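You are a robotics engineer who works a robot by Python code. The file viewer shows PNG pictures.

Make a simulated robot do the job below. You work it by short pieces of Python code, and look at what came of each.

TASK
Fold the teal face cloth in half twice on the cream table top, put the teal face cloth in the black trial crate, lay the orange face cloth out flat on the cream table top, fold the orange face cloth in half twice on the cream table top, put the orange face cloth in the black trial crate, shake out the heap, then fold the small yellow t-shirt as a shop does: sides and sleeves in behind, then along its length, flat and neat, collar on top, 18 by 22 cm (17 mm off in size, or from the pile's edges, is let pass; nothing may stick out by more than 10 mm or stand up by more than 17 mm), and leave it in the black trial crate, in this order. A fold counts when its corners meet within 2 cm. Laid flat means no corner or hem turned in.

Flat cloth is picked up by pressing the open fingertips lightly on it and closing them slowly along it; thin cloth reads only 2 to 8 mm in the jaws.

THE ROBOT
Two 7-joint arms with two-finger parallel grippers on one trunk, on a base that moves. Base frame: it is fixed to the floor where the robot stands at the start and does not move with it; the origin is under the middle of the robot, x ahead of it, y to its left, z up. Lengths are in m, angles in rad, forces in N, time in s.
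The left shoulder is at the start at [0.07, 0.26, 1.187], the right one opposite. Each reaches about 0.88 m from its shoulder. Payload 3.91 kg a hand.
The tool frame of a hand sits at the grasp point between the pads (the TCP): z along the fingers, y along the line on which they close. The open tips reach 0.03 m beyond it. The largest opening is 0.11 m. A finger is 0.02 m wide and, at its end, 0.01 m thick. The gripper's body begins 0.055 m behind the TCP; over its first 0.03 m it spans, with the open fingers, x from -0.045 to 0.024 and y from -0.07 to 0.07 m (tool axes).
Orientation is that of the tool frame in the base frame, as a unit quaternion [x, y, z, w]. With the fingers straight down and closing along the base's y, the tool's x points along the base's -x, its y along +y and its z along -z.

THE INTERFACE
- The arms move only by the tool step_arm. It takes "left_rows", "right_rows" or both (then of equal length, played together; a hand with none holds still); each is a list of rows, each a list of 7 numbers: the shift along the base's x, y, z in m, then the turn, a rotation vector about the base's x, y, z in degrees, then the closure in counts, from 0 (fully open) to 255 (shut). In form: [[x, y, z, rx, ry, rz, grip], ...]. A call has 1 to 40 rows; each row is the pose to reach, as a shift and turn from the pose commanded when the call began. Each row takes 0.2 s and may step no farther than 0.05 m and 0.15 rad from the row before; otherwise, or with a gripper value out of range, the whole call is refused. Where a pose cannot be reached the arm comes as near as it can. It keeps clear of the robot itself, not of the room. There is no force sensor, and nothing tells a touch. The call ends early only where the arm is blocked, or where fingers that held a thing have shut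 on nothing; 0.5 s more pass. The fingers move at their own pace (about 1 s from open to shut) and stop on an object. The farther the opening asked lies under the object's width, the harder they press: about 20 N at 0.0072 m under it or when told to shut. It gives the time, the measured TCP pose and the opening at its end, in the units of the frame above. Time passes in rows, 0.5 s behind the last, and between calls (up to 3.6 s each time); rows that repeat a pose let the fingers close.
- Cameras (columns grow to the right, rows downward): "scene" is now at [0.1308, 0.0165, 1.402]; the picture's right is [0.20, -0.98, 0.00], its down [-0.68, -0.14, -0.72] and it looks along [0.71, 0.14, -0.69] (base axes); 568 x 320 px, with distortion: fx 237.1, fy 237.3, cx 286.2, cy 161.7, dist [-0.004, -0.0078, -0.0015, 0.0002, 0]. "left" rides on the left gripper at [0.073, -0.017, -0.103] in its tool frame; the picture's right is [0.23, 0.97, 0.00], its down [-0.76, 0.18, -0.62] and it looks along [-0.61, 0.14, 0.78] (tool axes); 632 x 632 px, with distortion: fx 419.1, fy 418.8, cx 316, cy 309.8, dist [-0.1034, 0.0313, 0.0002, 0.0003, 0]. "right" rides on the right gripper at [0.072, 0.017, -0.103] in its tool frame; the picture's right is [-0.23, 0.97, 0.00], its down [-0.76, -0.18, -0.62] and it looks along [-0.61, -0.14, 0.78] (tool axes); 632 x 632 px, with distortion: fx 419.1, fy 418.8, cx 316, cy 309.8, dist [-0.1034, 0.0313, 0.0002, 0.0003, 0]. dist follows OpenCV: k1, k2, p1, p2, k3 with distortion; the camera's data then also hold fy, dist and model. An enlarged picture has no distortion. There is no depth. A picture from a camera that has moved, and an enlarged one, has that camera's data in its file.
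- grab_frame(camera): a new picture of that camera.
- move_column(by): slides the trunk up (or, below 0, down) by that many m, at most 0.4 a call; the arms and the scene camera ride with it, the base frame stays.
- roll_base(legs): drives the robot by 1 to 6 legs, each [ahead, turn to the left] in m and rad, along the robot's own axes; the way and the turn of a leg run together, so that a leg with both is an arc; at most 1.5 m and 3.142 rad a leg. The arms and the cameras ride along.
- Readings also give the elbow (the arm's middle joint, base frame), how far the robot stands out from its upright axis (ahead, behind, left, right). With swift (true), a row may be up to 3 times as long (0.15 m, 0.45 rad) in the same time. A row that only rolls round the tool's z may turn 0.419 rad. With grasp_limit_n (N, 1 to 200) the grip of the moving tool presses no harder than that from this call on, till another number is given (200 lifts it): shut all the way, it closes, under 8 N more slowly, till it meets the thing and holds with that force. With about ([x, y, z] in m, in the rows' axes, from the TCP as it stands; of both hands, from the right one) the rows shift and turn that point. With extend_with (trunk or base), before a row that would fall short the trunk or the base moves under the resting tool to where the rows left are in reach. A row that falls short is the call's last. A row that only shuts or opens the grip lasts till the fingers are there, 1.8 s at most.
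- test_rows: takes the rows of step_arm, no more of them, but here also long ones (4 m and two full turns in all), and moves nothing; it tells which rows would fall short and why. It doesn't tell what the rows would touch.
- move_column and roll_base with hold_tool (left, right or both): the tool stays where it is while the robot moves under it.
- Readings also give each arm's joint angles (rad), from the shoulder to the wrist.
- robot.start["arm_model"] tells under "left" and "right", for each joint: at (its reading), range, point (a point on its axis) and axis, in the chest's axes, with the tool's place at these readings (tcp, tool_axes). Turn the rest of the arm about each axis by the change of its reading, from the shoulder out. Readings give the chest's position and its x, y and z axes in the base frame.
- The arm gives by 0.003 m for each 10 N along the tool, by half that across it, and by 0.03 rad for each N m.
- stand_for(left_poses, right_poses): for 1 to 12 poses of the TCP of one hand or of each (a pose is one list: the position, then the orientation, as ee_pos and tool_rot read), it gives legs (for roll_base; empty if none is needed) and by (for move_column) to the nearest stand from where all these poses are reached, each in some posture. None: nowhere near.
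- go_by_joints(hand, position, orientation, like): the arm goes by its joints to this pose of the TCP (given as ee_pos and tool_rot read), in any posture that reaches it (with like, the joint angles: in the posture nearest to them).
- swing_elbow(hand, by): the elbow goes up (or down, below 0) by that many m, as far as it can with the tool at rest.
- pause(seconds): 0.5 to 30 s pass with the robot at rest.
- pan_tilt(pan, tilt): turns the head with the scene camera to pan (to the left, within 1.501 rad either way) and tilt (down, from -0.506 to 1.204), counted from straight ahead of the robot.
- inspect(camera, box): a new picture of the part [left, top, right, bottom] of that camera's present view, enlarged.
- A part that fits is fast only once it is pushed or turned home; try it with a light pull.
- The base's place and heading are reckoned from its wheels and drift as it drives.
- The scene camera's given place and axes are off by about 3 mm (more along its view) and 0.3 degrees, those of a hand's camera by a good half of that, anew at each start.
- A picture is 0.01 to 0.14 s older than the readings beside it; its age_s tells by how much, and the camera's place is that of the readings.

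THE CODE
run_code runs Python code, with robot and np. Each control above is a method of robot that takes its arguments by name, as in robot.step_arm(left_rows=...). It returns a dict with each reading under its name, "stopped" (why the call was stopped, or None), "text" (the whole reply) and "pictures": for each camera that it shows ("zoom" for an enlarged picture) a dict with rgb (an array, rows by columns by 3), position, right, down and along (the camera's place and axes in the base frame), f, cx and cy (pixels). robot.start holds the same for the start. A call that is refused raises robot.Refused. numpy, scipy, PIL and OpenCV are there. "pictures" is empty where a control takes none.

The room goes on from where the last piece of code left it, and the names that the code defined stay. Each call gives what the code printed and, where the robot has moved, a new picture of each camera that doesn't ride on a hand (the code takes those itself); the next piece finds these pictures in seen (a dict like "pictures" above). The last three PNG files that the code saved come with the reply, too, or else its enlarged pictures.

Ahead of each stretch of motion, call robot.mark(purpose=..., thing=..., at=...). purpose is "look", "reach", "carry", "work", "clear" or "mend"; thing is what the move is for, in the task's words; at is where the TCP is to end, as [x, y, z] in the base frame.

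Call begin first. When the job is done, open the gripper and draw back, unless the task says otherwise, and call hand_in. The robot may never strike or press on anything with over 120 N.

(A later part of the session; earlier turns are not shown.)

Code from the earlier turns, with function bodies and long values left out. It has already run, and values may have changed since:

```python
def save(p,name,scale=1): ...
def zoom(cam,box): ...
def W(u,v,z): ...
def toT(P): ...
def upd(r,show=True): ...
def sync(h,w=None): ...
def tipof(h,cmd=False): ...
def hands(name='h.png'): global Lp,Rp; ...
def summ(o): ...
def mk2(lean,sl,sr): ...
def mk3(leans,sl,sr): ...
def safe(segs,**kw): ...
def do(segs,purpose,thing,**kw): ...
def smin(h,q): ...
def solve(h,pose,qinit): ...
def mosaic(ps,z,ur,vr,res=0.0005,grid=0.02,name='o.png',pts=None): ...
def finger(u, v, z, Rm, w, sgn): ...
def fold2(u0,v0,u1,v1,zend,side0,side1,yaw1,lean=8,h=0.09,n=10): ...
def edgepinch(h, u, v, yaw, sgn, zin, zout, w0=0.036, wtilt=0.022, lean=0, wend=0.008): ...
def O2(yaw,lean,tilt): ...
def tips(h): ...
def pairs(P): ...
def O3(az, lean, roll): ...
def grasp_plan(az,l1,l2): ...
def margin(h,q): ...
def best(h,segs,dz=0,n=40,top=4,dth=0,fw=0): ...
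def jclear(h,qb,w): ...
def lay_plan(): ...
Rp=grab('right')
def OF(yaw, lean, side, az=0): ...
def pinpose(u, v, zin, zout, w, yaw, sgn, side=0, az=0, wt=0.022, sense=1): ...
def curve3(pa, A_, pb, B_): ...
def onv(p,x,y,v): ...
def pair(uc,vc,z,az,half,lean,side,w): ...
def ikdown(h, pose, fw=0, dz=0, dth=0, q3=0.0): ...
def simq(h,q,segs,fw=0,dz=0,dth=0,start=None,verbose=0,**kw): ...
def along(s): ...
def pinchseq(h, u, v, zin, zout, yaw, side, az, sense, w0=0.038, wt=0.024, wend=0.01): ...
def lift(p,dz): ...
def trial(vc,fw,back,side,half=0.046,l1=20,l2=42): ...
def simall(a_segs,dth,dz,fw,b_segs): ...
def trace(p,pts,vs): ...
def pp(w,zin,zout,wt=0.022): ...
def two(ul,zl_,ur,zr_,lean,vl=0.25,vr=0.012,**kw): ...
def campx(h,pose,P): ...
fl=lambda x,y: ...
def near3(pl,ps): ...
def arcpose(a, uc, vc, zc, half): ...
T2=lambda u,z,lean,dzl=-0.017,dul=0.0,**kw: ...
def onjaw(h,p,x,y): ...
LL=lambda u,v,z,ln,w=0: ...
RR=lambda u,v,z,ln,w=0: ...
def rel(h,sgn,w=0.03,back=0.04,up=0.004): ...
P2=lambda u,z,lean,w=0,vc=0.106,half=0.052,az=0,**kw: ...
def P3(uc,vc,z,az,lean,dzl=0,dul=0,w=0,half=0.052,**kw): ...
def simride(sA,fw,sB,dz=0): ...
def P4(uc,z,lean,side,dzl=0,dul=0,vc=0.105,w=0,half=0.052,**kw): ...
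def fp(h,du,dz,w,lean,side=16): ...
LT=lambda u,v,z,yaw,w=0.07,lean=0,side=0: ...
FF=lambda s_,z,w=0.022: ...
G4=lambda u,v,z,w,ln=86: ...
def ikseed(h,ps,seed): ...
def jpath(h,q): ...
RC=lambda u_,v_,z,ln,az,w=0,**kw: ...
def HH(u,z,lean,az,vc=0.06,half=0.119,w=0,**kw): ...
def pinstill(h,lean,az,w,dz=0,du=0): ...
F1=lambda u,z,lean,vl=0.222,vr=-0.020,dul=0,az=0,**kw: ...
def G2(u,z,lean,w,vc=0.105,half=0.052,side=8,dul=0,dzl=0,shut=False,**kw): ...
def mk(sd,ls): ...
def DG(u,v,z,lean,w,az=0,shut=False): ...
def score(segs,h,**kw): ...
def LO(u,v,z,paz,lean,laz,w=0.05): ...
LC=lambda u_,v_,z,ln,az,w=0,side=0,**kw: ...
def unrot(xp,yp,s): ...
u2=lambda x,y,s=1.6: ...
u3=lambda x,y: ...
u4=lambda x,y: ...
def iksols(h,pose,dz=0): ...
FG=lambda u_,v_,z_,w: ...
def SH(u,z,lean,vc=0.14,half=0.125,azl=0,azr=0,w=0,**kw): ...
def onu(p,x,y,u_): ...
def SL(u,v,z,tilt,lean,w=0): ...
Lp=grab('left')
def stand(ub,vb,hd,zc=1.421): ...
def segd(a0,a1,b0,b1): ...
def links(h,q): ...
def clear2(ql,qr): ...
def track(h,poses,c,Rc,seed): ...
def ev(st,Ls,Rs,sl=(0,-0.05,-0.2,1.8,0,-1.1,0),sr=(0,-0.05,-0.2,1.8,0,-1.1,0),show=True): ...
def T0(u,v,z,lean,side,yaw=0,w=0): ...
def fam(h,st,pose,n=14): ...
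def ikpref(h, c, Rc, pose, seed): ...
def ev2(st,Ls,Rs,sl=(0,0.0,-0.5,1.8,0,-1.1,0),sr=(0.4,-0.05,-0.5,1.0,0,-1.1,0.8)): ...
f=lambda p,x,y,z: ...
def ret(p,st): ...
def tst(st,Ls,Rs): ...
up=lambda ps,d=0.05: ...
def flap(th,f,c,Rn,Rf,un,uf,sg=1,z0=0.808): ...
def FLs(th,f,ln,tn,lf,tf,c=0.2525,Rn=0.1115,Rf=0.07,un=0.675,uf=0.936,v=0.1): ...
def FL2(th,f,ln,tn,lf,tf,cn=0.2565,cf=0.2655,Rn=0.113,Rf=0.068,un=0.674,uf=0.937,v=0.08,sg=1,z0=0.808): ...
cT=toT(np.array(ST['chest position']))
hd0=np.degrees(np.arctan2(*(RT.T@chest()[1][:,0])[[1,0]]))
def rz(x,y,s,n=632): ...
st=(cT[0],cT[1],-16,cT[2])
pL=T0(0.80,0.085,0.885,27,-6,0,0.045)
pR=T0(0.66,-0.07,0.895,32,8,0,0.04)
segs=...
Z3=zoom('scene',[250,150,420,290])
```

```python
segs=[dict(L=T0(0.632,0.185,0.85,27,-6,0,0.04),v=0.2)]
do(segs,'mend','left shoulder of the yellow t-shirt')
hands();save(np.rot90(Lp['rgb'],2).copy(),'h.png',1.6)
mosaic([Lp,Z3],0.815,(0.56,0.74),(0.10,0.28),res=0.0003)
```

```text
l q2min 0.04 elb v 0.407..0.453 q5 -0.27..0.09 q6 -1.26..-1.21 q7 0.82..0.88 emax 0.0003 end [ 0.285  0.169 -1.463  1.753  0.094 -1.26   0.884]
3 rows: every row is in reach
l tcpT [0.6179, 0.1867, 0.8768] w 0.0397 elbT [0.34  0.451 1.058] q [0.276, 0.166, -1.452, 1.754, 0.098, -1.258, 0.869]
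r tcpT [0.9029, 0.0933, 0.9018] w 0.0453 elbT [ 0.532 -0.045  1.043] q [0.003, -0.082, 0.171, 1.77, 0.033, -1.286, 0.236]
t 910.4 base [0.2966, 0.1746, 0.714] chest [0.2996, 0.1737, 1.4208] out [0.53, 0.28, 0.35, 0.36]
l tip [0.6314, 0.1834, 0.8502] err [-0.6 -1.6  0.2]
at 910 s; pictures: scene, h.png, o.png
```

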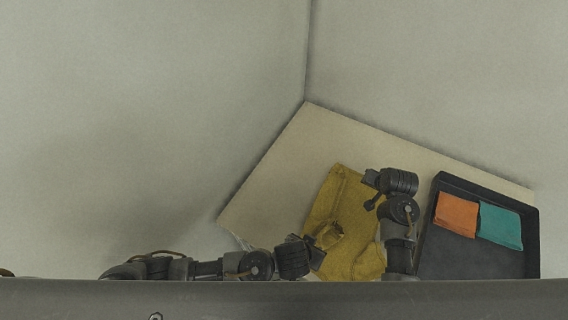

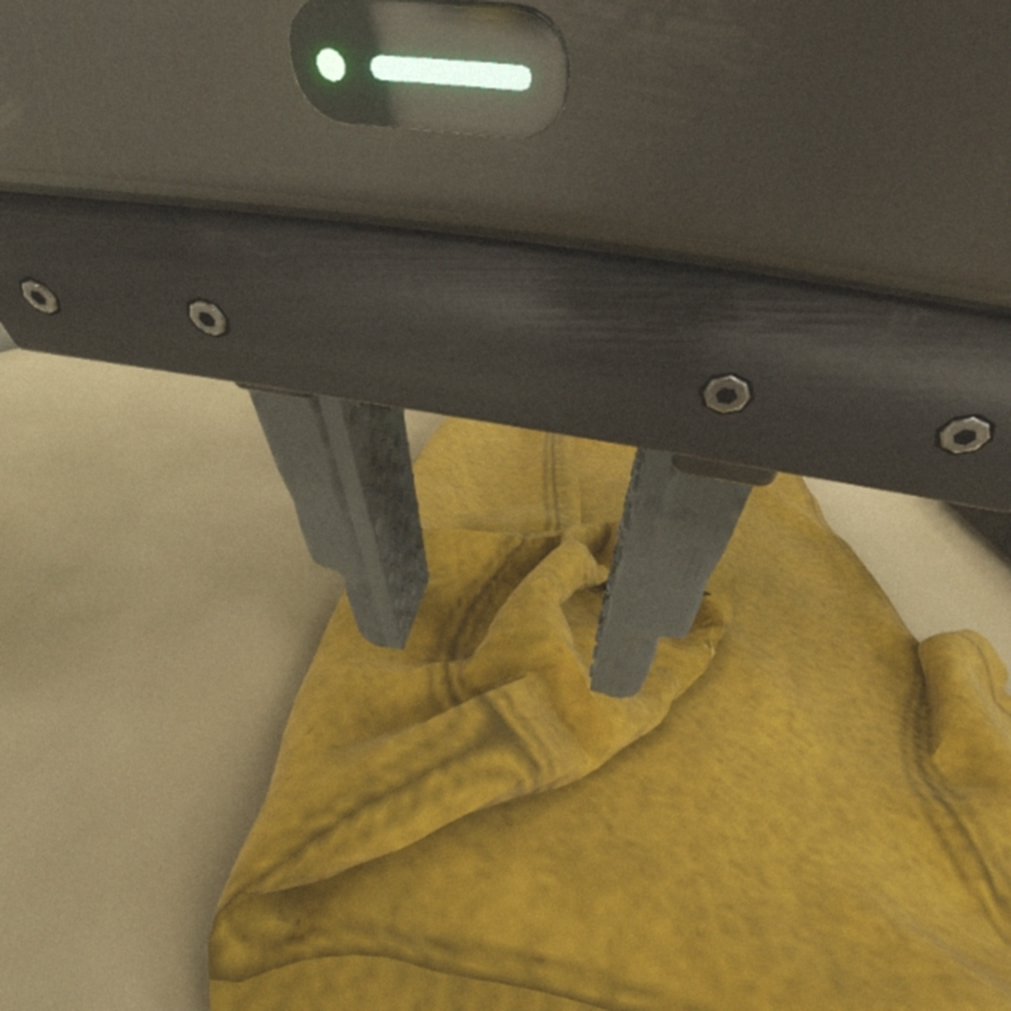

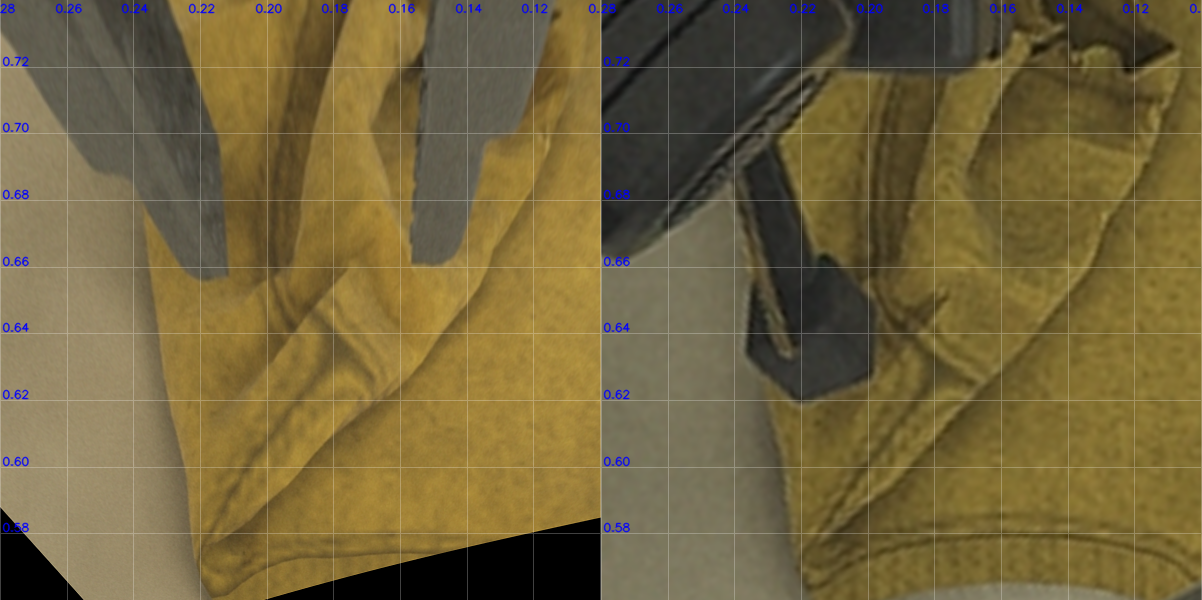

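```python
segs=[dict(L=T0(0.624,0.184,0.8115,18,-4,0,0.046),v=0.1),dict(L=T0(0.624,0.184,0.8115,18,-4,0,0.0),n=5),dict(L=T0(0.624,0.184,0.8115,18,-4,0,0.0),n=1),
      dict(L=T0(0.612,0.205,0.828,20,-9),v=0.08),dict(L=T0(0.600,0.232,0.826,20,-13),v=0.08),dict(L=T0(0.599,0.228,0.816,18,-13),v=0.06)]
do(segs,'mend','left shoulder of the yellow t-shirt')
hands();save(np.rot90(Lp['rgb'],2).copy(),'h.png',1.6)
Z3=zoom('scene',[250,150,420,290]);mosaic([Lp,Z3],0.81,(0.54,0.78),(0.08,0.30),res=0.0004)
```

```text
l q2min 0.08 elb v 0.392..0.429 q5 -0.52..-0.01 q6 -1.30..-1.19 q7 0.76..0.85 emax 0.0003 end [-0.053  0.119 -0.768  1.728 -0.524 -1.197  0.765]
13 rows: every row is in reach
l tcpT [0.5896, 0.2332, 0.8444] w 0.0034 elbT [0.251 0.393 1.042] q [-0.056, 0.124, -0.785, 1.735, -0.492, -1.201, 0.749]
r tcpT [0.9035, 0.093, 0.9014] w 0.0453 elbT [ 0.532 -0.045  1.043] q [0.003, -0.082, 0.171, 1.77, 0.033, -1.286, 0.236]
t 915.0 base [0.2966, 0.1746, 0.714] chest [0.3004, 0.1736, 1.4208] out [0.53, 0.28, 0.35, 0.36]
l tip [0.5987, 0.2267, 0.8166] err [-0.3 -1.3  0.6]
at 915 s; pictures: scene, h.png, o.png
```

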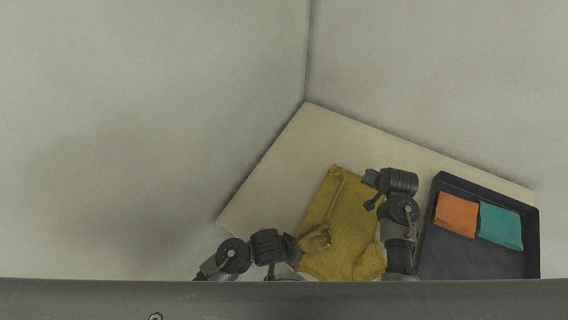

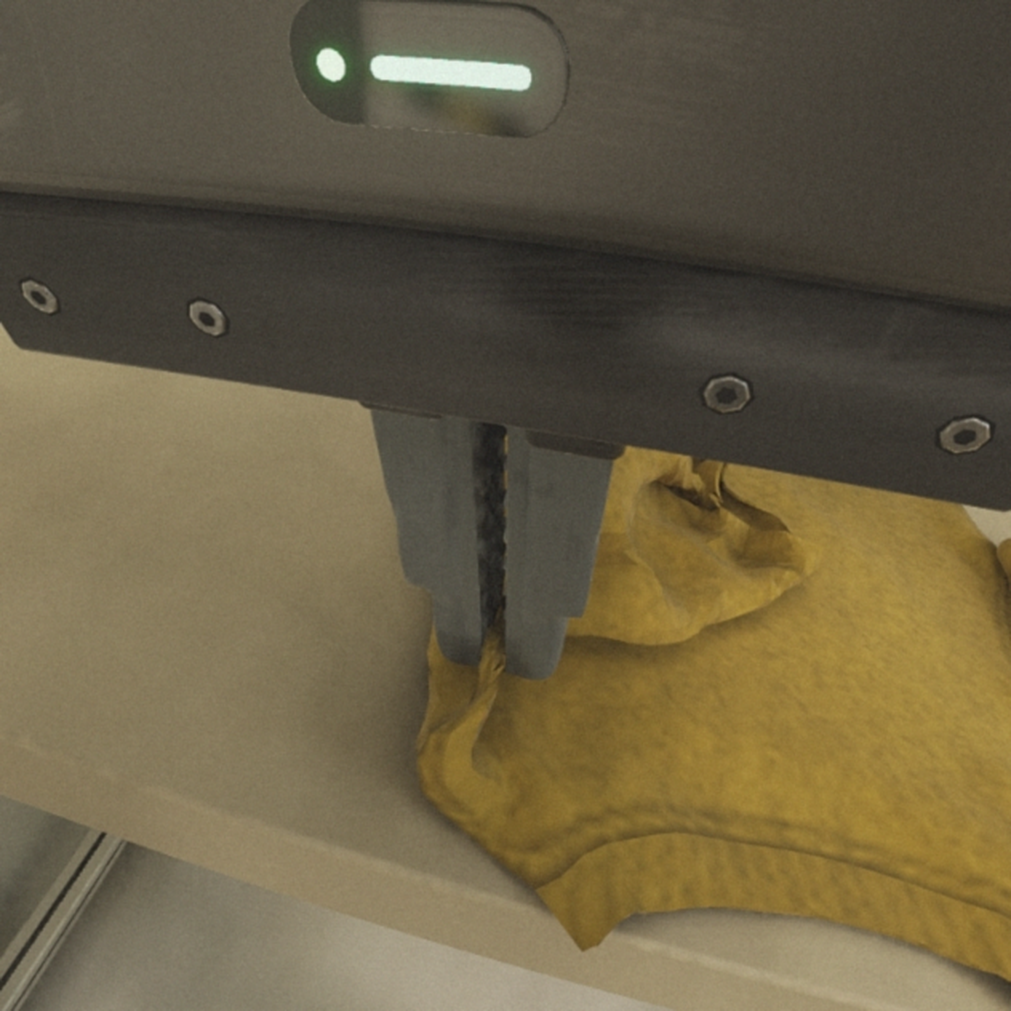

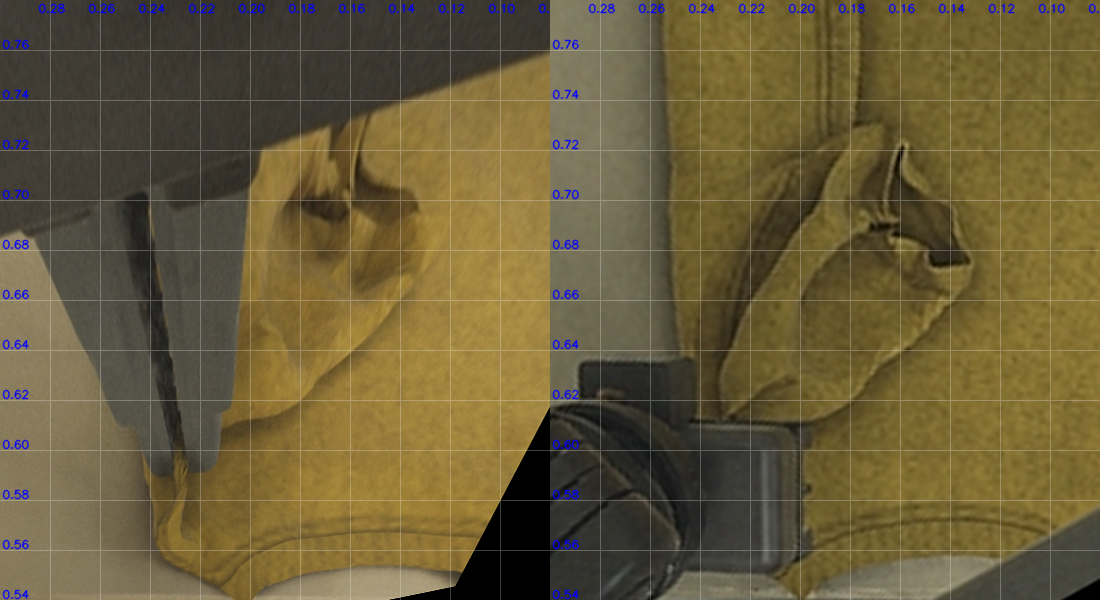

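```python
RL=OF(0,16,-8,0)
segs=[dict(L=finger(0.600,0.229,0.814,RL,0.026,1),n=2),dict(L=finger(0.601,0.218,0.8135,RL,0.03,1),v=0.04),dict(L=finger(0.601,0.218,0.8085,RL,0.03,1),n=2),
      dict(L=finger(0.604,0.218,0.85,OF(0,25,-10,0),0.035,1),v=0.12)]
pL=T0(0.76,0.085,0.885,27,-8,0,0.045);pR=T0(0.66,-0.09,0.895,32,8,0,0.04)
segs+=[dict(L=T0(0.64,0.30,0.89,28,-8,0,0.04),R=T0(0.82,0.10,0.89,28,14,0,0.04)),dict(L=ret(pL,st),R=ret(pR,st))]
print(toT(segs[-1]['L'][0]),toT(segs[-1]['R'][0]))
safe(segs)
```

```text
[0.638 0.392 0.912] [0.696 0.19  0.92 ]
   l q2min 0.11 elb v 0.395..0.536 q5 -0.66..0.26 q6 -1.46..-1.23 q7 0.75..1.25 emax 0.0002 end [ 0.322  0.399 -1.236  1.903  0.259 -1.459  1.253]
   r q2min -0.07 elb v -0.118..-0.048 q5 -0.23..0.27 q6 -1.28..-1.19 q7 0.12..0.26 emax 0.0003 end [-0.335 -0.02  -0.243  2.072 -0.235 -1.197  0.12 ]
18 rows: every row is in reach
LEFT ELBOW NEAR WALL
at 915 s; pictures: scene
```

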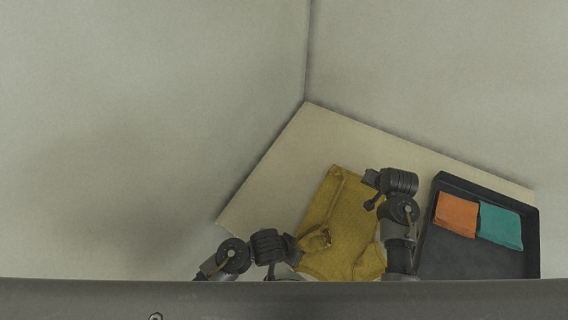

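```python
segs=[dict(L=finger(0.600,0.229,0.814,RL,0.026,1),n=2),dict(L=finger(0.601,0.218,0.8135,RL,0.03,1),v=0.04),dict(L=finger(0.601,0.218,0.8085,RL,0.03,1),n=2),
      dict(L=finger(0.606,0.222,0.85,OF(0,25,-12,0),0.035,1),v=0.12),dict(L=T0(0.68,0.30,0.885,28,-10,0,0.04),R=ret(T0(0.70,-0.13,0.90,32,8,0,0.04),st))]
if do(segs,'clear','left shoulder of the yellow t-shirt'):
    robot.mark(purpose='reach',thing='right side of the yellow t-shirt',at=W(0.70,-0.13,0.93).tolist())
    upd(robot.roll_base(legs=[[0,float(np.radians(-16-hd0))]]));sync('left');sync('right')
    print(tipof('left'),tipof('right'))
Z3=zoom('scene',[170,150,340,290]);mosaic([Z3],0.805,(0.50,1.04),(-0.12,0.44))
```

```text
l q2min 0.11 elb v 0.395..0.436 q5 -0.76..-0.21 q6 -1.30..-1.20 q7 0.75..0.85 emax 0.0002 end [ 0.066  0.109 -0.585  1.814 -0.76  -1.201  0.852]
   r q2min -0.32 elb v -0.048..-0.007 q5 -0.58..0.05 q6 -1.28..-1.27 q7 -0.05..0.24 emax 0.0003 end [-0.214 -0.322  0.196  1.998 -0.582 -1.28  -0.046]
14 rows: every row is in reach
l tcpT [0.6654, 0.304, 0.9113] w 0.0412 elbT [0.296 0.42  1.045] q [0.073, 0.119, -0.604, 1.819, -0.756, -1.197, 0.871]
r tcpT [0.7527, 0.1897, 0.925] w 0.0394 elbT [ 0.452 -0.055  1.047] q [-0.195, -0.154, 0.086, 1.993, -0.738, -1.243, 0.298]
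t 918.7 base [0.2966, 0.1746, 0.714] chest [0.2995, 0.1741, 1.4201] out [0.44, 0.28, 0.36, 0.32]
l tip [0.6793, 0.2988, 0.8853] err [-0.7 -1.2  0.3]
r tip [0.7608, 0.2039, 0.8998] err [ 0.1 -0.3 -0.1]
l tcpT [0.7035, 0.0094, 0.9106] w 0.0412 elbT [0.525 0.353 1.045] q [0.073, 0.119, -0.606, 1.819, -0.752, -1.197, 0.869]
r tcpT [0.6849, -0.1326, 0.9249] w 0.0394 elbT [ 0.296 -0.111  1.045] q [-0.192, -0.106, 0.038, 1.993, -0.733, -1.232, 0.36]
t 921.9 base [0.2992, 0.1725, -0.069] chest [0.2996, 0.1742, 1.42] out [0.44, 0.28, 0.36, 0.32]
[ 0.71  -0.004  0.885] [ 0.701 -0.128  0.9  ]
at 922 s; pictures: scene, o.png
```

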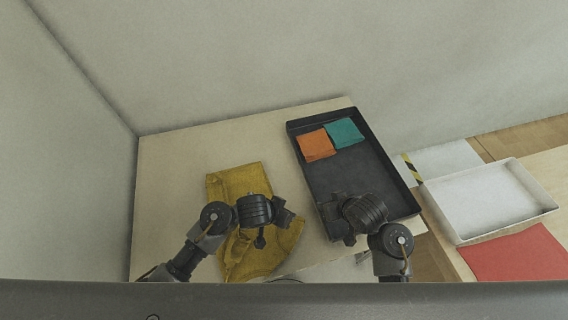

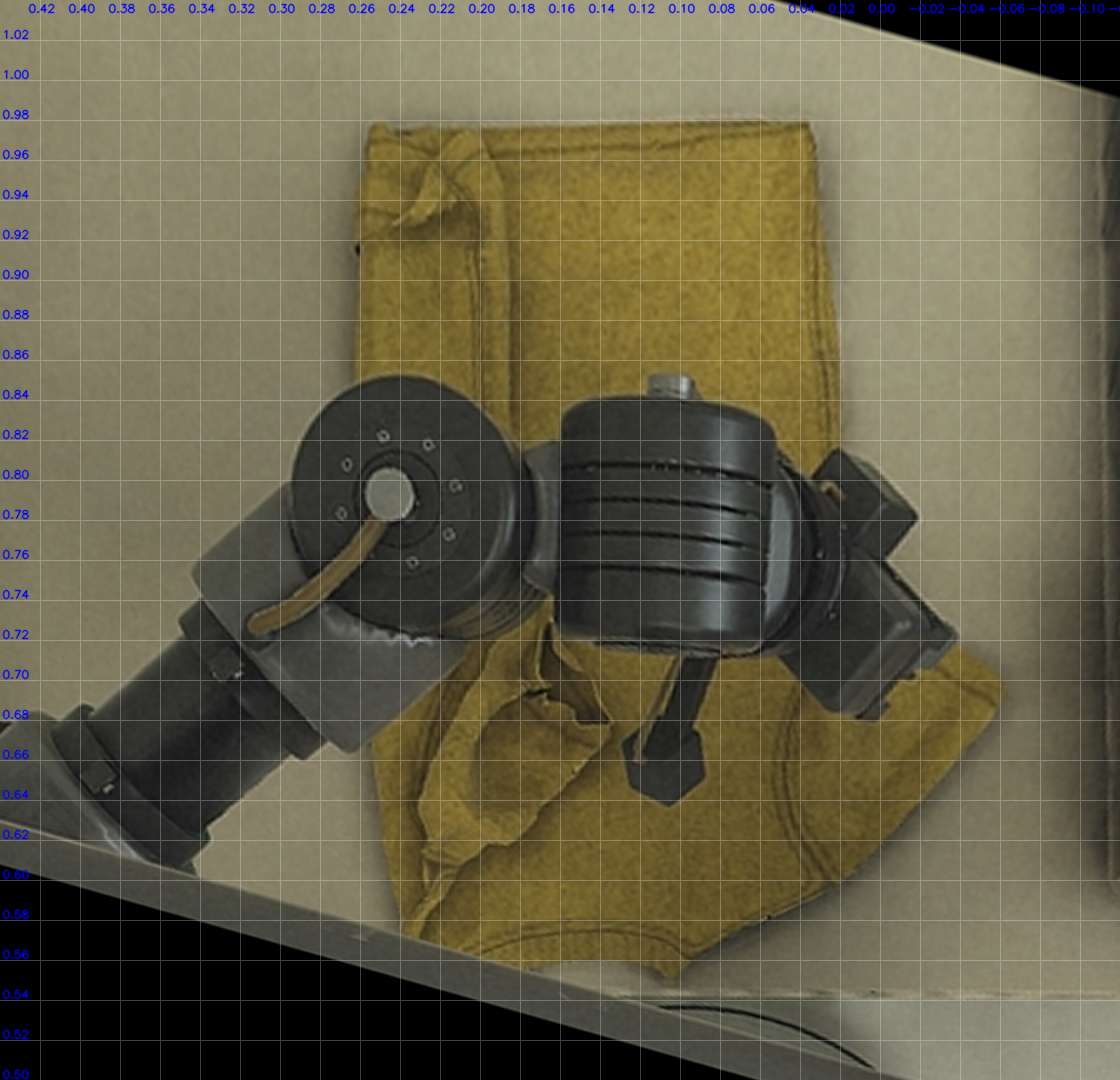

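```python
segs=[dict(L=T0(0.85,0.04,0.87,24,-6,0,0.045),R=T0(0.68,-0.09,0.89,31,8,0,0.04)),dict(L=T0(0.928,0.03,0.84,17,2,0,0.045),R=T0(0.634,-0.005,0.845,25,8,0,0.04))]
do(segs,'reach','right side of the yellow t-shirt')
hands();save(np.hstack([np.rot90(Lp['rgb'],2),np.rot90(Rp['rgb'],2)]),'h.png')
Z3=zoom('scene',[170,150,340,290]);mosaic([Z3],0.805,(0.50,1.04),(-0.12,0.44))
```

```text
l q2min -0.03 elb v 0.253..0.357 q5 -0.63..-0.08 q6 -1.38..-1.22 q7 0.88..1.15 emax 0.0002 end [ 0.535 -0.035 -0.653  1.03  -0.155 -1.322  1.053]
   r q2min -0.09 elb v -0.177..-0.113 q5 -0.68..0.42 q6 -1.23..-1.19 q7 0.11..0.34 emax 0.0003 end [-0.181  0.145 -0.848  1.897  0.418 -1.193  0.115]
10 rows: every row is in reach
l tcpT [0.9193, 0.0292, 0.8689] w 0.0443 elbT [0.662 0.252 1.107] q [0.531, -0.04, -0.646, 1.033, -0.134, -1.326, 1.025]
r tcpT [0.6213, -0.0098, 0.8715] w 0.0394 elbT [ 0.271 -0.179  1.045] q [-0.178, 0.15, -0.859, 1.897, 0.431, -1.192, 0.112]
t 924.4 base [0.2992, 0.1725, -0.067] chest [0.2999, 0.1739, 1.42] out [0.62, 0.28, 0.33, 0.37]
l tip [0.9279, 0.0302, 0.8402] err [-0.1  0.2  0.2]
r tip [0.6339, -0.0056, 0.8446] err [-0.1 -0.6 -0.4]
at 924 s; pictures: scene, h.png, o.png
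```

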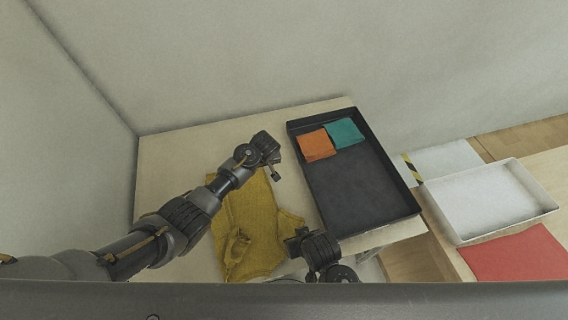

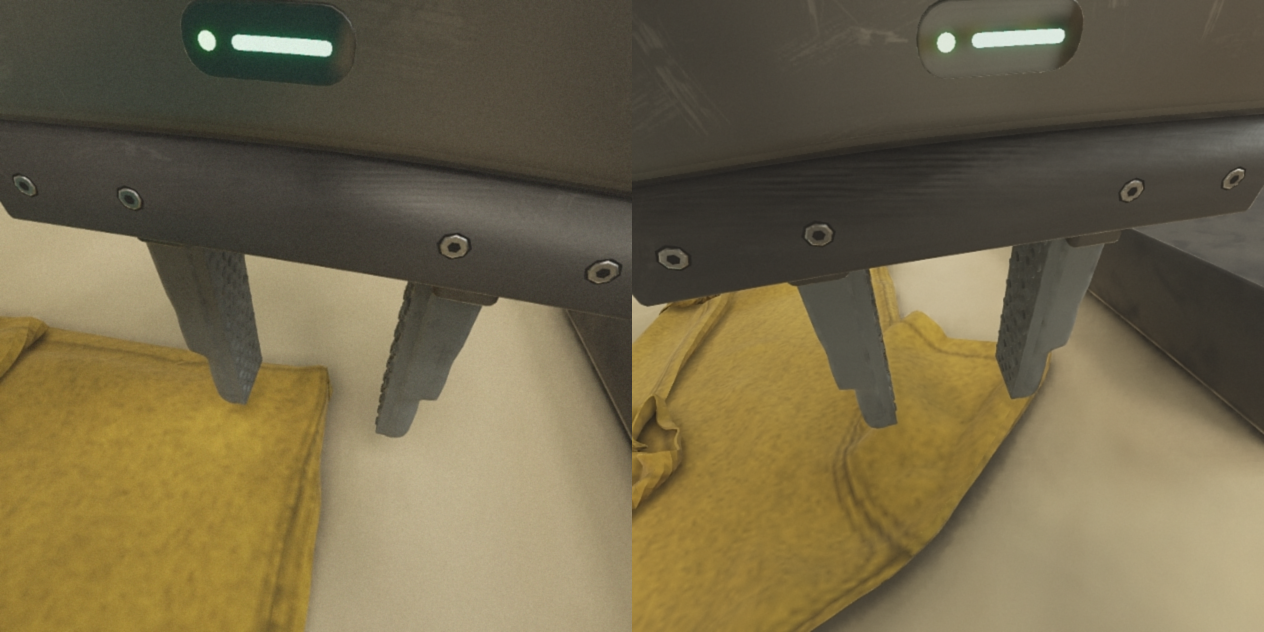

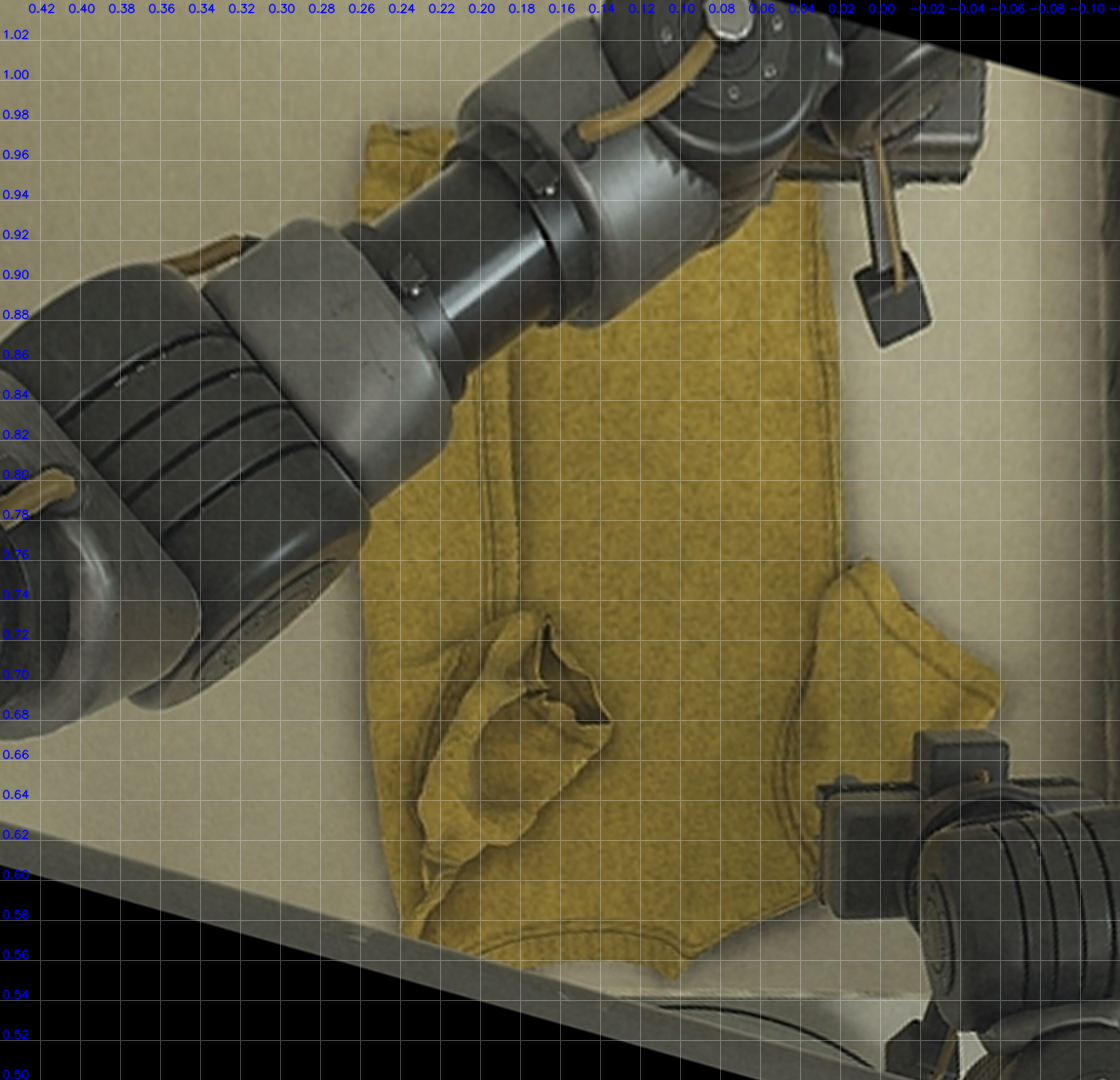

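```python
mosaic([Lp],0.806,(0.85,1.0),(-0.02,0.20),res=0.00025,name='o.png');mosaic([Rp],0.806,(0.56,0.78),(-0.08,0.14),res=0.00025,name='o2.png')
```

```text
at 924 s; pictures: o.png, o2.png
```

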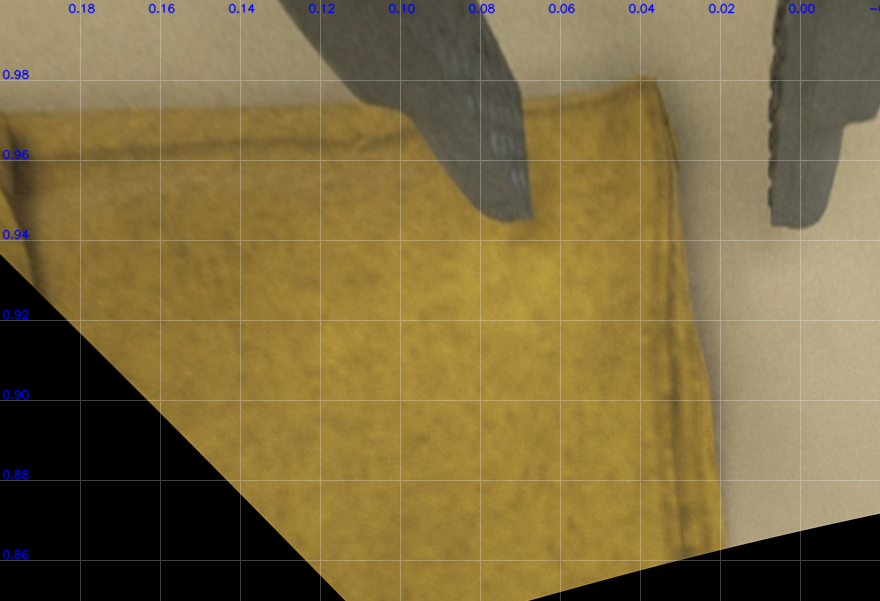

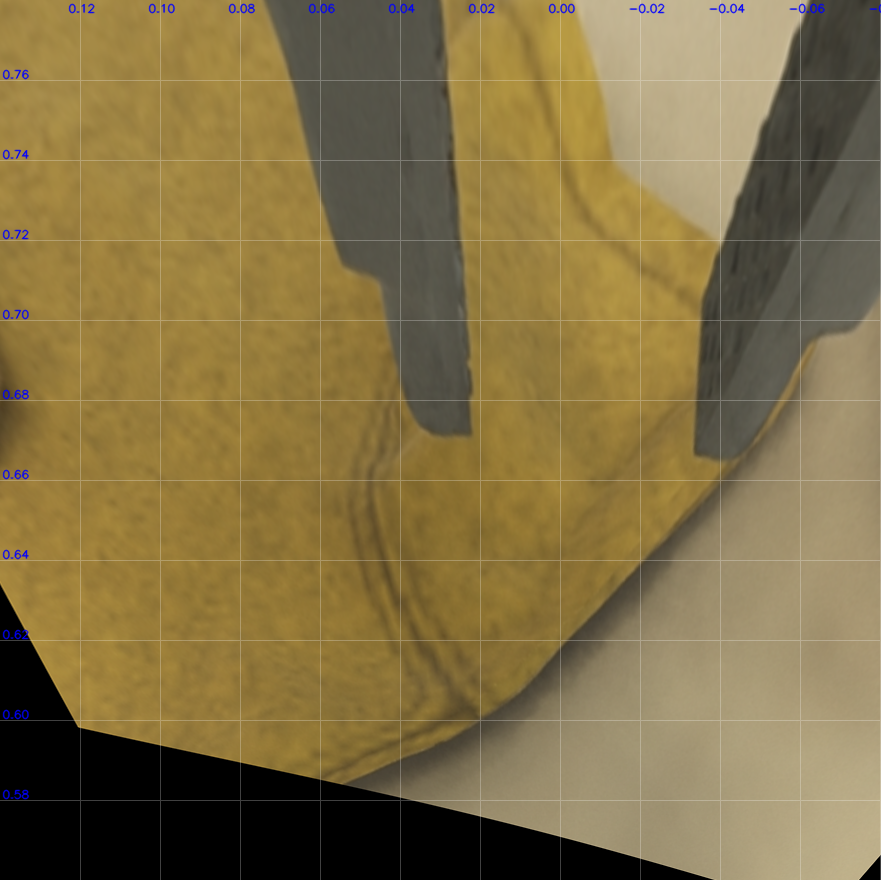

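```python
pl_=pinchseq('left',0.935,0.053,0.8066,0.8028,-90,-14,90,1,w0=0.045,wt=0.030)
pr_=pinchseq('right',0.618,0.022,0.8066,0.8029,-90,-15,90,1,w0=0.045,wt=0.026)
segs=[dict(L=lift(pl_[0],0.02),R=lift(pr_[0],0.02),v=0.12),dict(L=pl_[0],R=pr_[0],v=0.06)]+[dict(L=a,R=b,n=1) for a,b in zip(pl_[1:],pr_[1:])]+[dict(L=pl_[-1],R=pr_[-1],n=2)]
do(segs,'reach','right side of the yellow t-shirt')
hands();save(np.hstack([np.rot90(Lp['rgb'],2),np.rot90(Rp['rgb'],2)]),'h.png')
```

```text
l q2min -0.11 elb v 0.219..0.241 q5 -0.14..-0.12 q6 -1.31..-1.20 q7 1.00..1.01 emax 0.0001 end [ 0.609 -0.08  -0.67   0.768 -0.126 -1.247  0.998]
   r q2min 0.02 elb v -0.176..-0.131 q5 0.38..0.58 q6 -1.37..-1.27 q7 0.07..0.12 emax 0.0002 end [-0.197  0.017 -0.767  1.746  0.402 -1.269  0.081]
12 rows: every row is in reach
l tcpT [0.9276, 0.0442, 0.8349] w 0.0028 elbT [0.678 0.23  1.125] q [0.607, -0.08, -0.672, 0.771, -0.117, -1.25, 0.991]
r tcpT [0.6097, 0.013, 0.8347] w 0.0025 elbT [ 0.28  -0.131  1.044] q [-0.195, 0.017, -0.768, 1.747, 0.398, -1.276, 0.087]
t 932.8 base [0.2992, 0.1725, -0.067] chest [0.2997, 0.1737, 1.42] out [0.63, 0.28, 0.32, 0.33]
l tip [0.9348, 0.048, 0.806] err [-0.2 -0.1  0.1]
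r tip [0.6174, 0.0172, 0.806] err [-0.6  0.2  0.1]
at 933 s; pictures: scene, h.png
```

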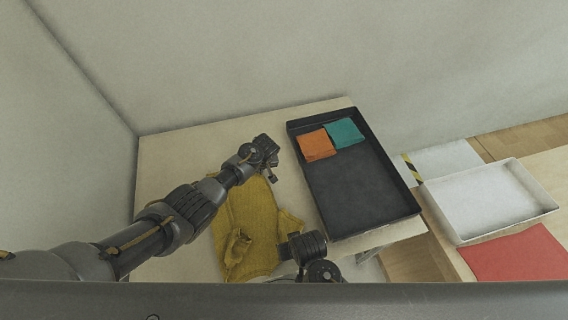

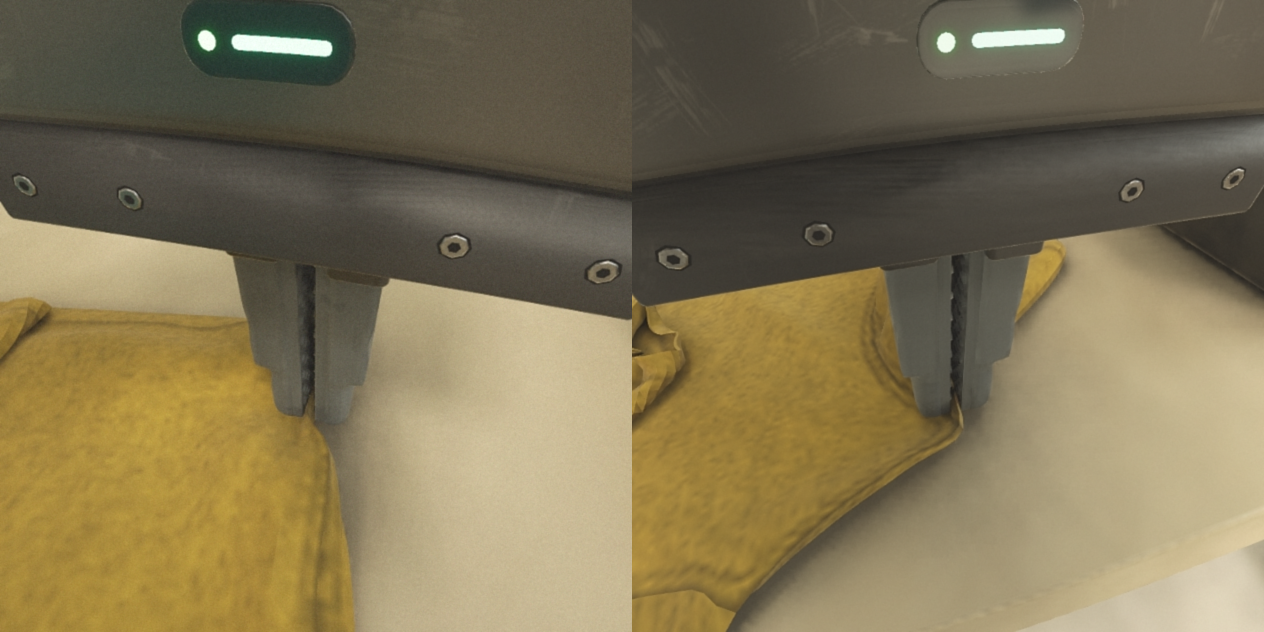

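```python
def FR(th,f,ln,tn,lf,tf,cn=0.066,cf=0.086,Rn=0.045,Rf=0.034,un=0.616,uf=0.937,v=0.08,z0=0.809):
    a=np.radians(th)
    return dict(R=T0(un,cn-f*Rn*np.cos(a),z0+f*Rn*np.sin(a),ln,tn),L=T0(uf,cf-f*Rf*np.cos(a),z0+f*Rf*np.sin(a),lf,tf),v=v)
segs=[FR(40,0.98,20,8,17,2),FR(70,1.0,24,9,20,-3),FR(100,1.02,25,10,21,-8),FR(130,1.0,24,13,20,-12),FR(155,1.0,22,16,19,-15)]
do(segs,'work','fold the right side of the yellow t-shirt in')
hands();save(np.hstack([np.rot90(Lp['rgb'],2),np.rot90(Rp['rgb'],2)]),'h.png')
Z3=zoom('scene',[170,150,340,290]);mosaic([Z3],0.805,(0.50,1.04),(-0.12,0.44));mosaic([Lp,Rp],0.808,(0.54,1.0),(0.0,0.22),res=0.0005,name='o2.png')
```

```text
l q2min -0.05 elb v 0.245..0.327 q5 -0.49..-0.13 q6 -1.30..-1.08 q7 0.90..1.00 emax 0.0000 end [ 0.3    0.08  -0.186  1.26  -0.487 -1.077  0.896]
   r q2min -0.00 elb v -0.177..-0.120 q5 0.31..0.79 q6 -1.28..-1.12 q7 0.09..0.23 emax 0.0003 end [-0.198 -0.001 -0.923  1.733  0.314 -1.12   0.229]
11 rows: every row is in reach
l tcpT [0.927, 0.1249, 0.8509] w 0.0025 elbT [0.612 0.333 1.069] q [0.305, 0.101, -0.222, 1.264, -0.504, -1.068, 0.951]
r tcpT [0.6042, 0.0984, 0.8543] w 0.0025 elbT [ 0.277 -0.119  1.046] q [-0.202, -0.002, -0.923, 1.735, 0.323, -1.117, 0.22]
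t 935.5 base [0.2992, 0.1725, -0.067] chest [0.2997, 0.1739, 1.4198] out [0.59, 0.28, 0.35, 0.33]
l tip [0.9365, 0.1172, 0.8235] err [-0.5  0.4  0.1]
r tip [0.615, 0.1066, 0.8275] err [-1.  -0.2 -0.5]
at 936 s; pictures: scene, h.png, o.png, o2.png
```

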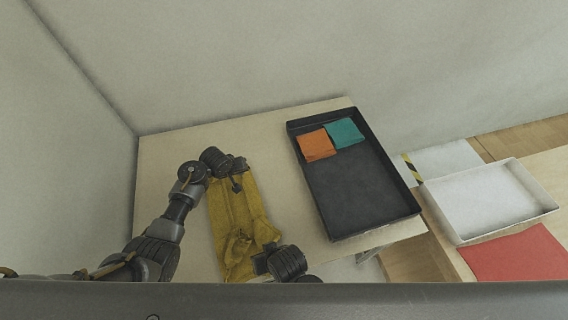

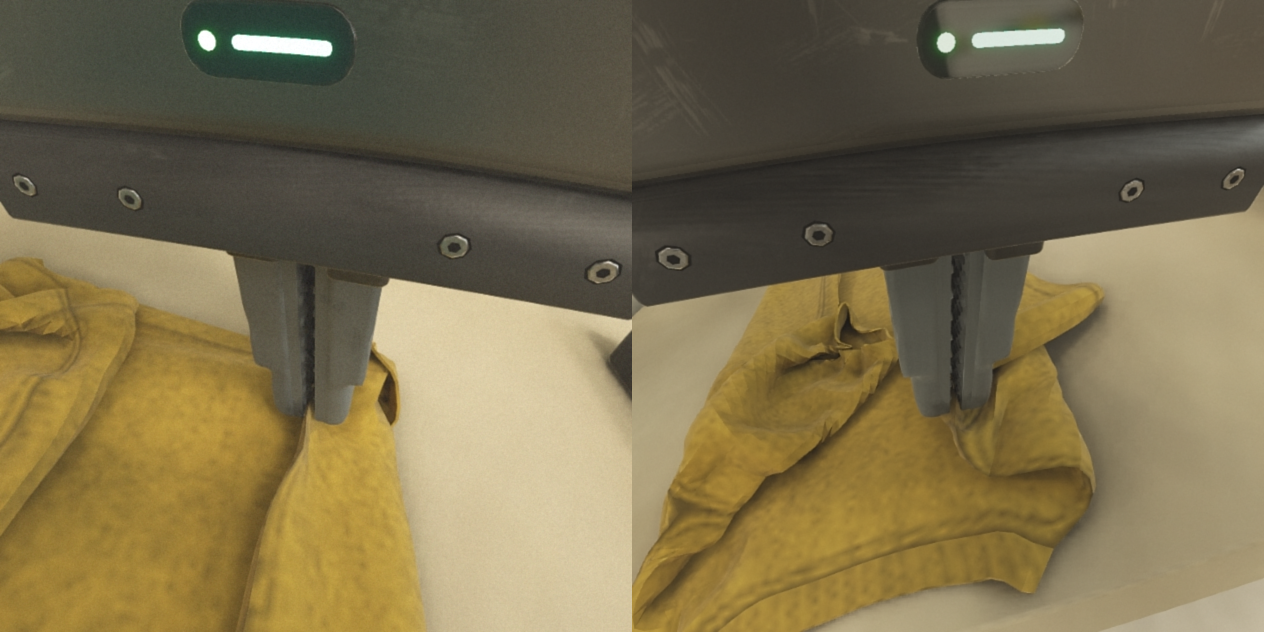

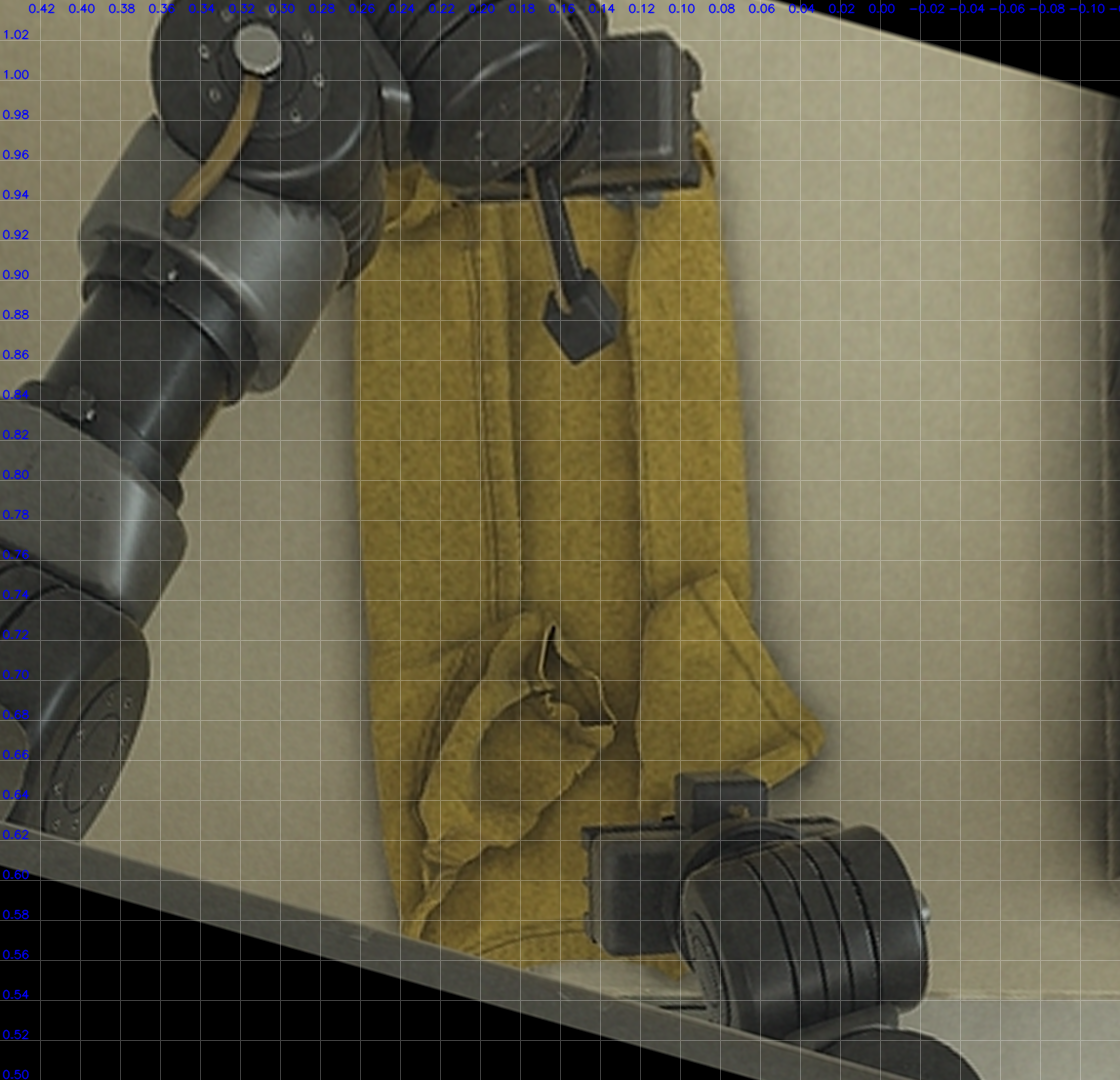

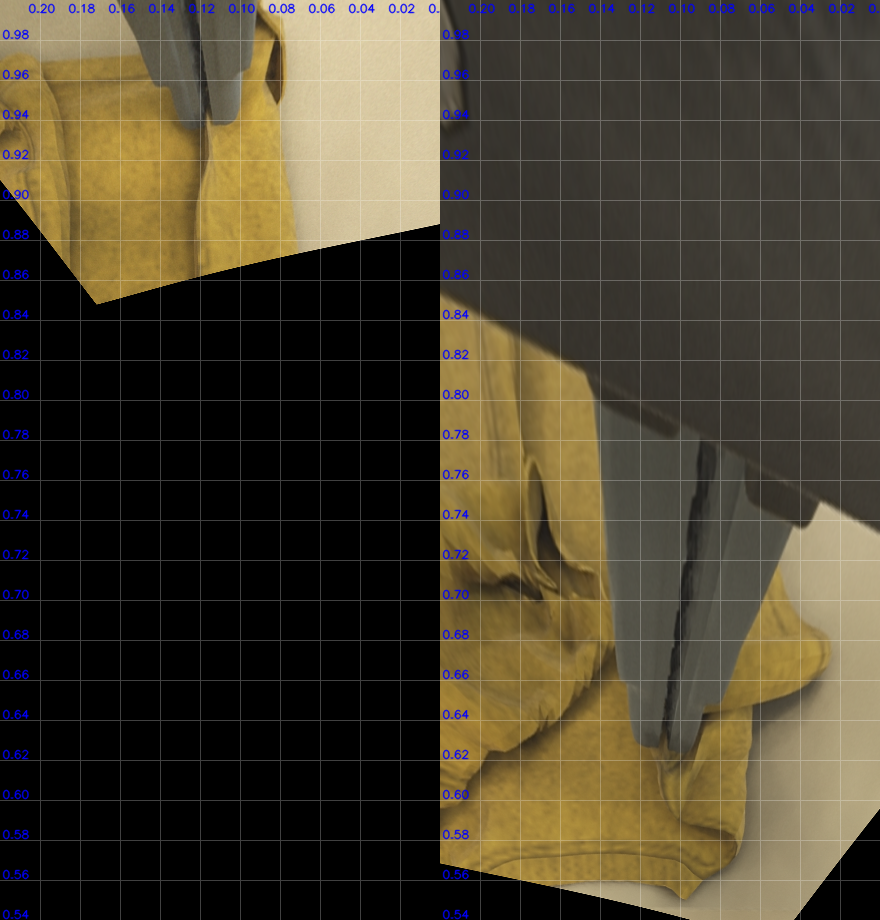

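```python
segs=[dict(R=T0(0.615,0.114,0.825,21,18),L=T0(0.939,0.132,0.824,19,-16),v=0.05),dict(R=T0(0.615,0.120,0.817,20,20),L=T0(0.940,0.141,0.817,18,-16),v=0.05)]
do(segs,'work','fold the right side of the yellow t-shirt in')
hands();save(np.hstack([np.rot90(Lp['rgb'],2),np.rot90(Rp['rgb'],2)]),'h.png')
Z3=zoom('scene',[170,150,340,290]);mosaic([Z3],0.808,(0.50,1.04),(-0.04,0.34));mosaic([Lp,Rp],0.808,(0.54,1.0),(0.0,0.22),res=0.0005,name='o2.png')
```

```text
l q2min 0.11 elb v 0.336..0.341 q5 -0.60..-0.54 q6 -1.06..-1.04 q7 0.94..0.95 emax 0.0002 end [ 0.302  0.117 -0.134  1.235 -0.597 -1.039  0.944]
   r q2min -0.07 elb v -0.113..-0.093 q5 0.08..0.26 q6 -1.12..-1.09 q7 0.23..0.27 emax 0.0001 end [-0.254 -0.071 -0.755  1.685  0.075 -1.09   0.266]
4 rows: every row is in reach
l tcpT [0.9307, 0.1493, 0.8443] w 0.0025 elbT [0.612 0.342 1.069] q [0.3, 0.117, -0.136, 1.237, -0.59, -1.04, 0.941]
r tcpT [0.6044, 0.1096, 0.8433] w 0.0025 elbT [ 0.268 -0.094  1.05 ] q [-0.257, -0.072, -0.752, 1.688, 0.07, -1.091, 0.267]
t 936.9 base [0.2992, 0.1725, -0.067] chest [0.2996, 0.1739, 1.4198] out [0.59, 0.28, 0.36, 0.32]
l tip [0.9397, 0.1412, 0.8169] err [-0.3  0.2 -0.1]
r tip [0.614, 0.1199, 0.8168] err [-1.  -0.1 -0.2]
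at 937 s; pictures: scene, h.png, o.png, o2.png
```

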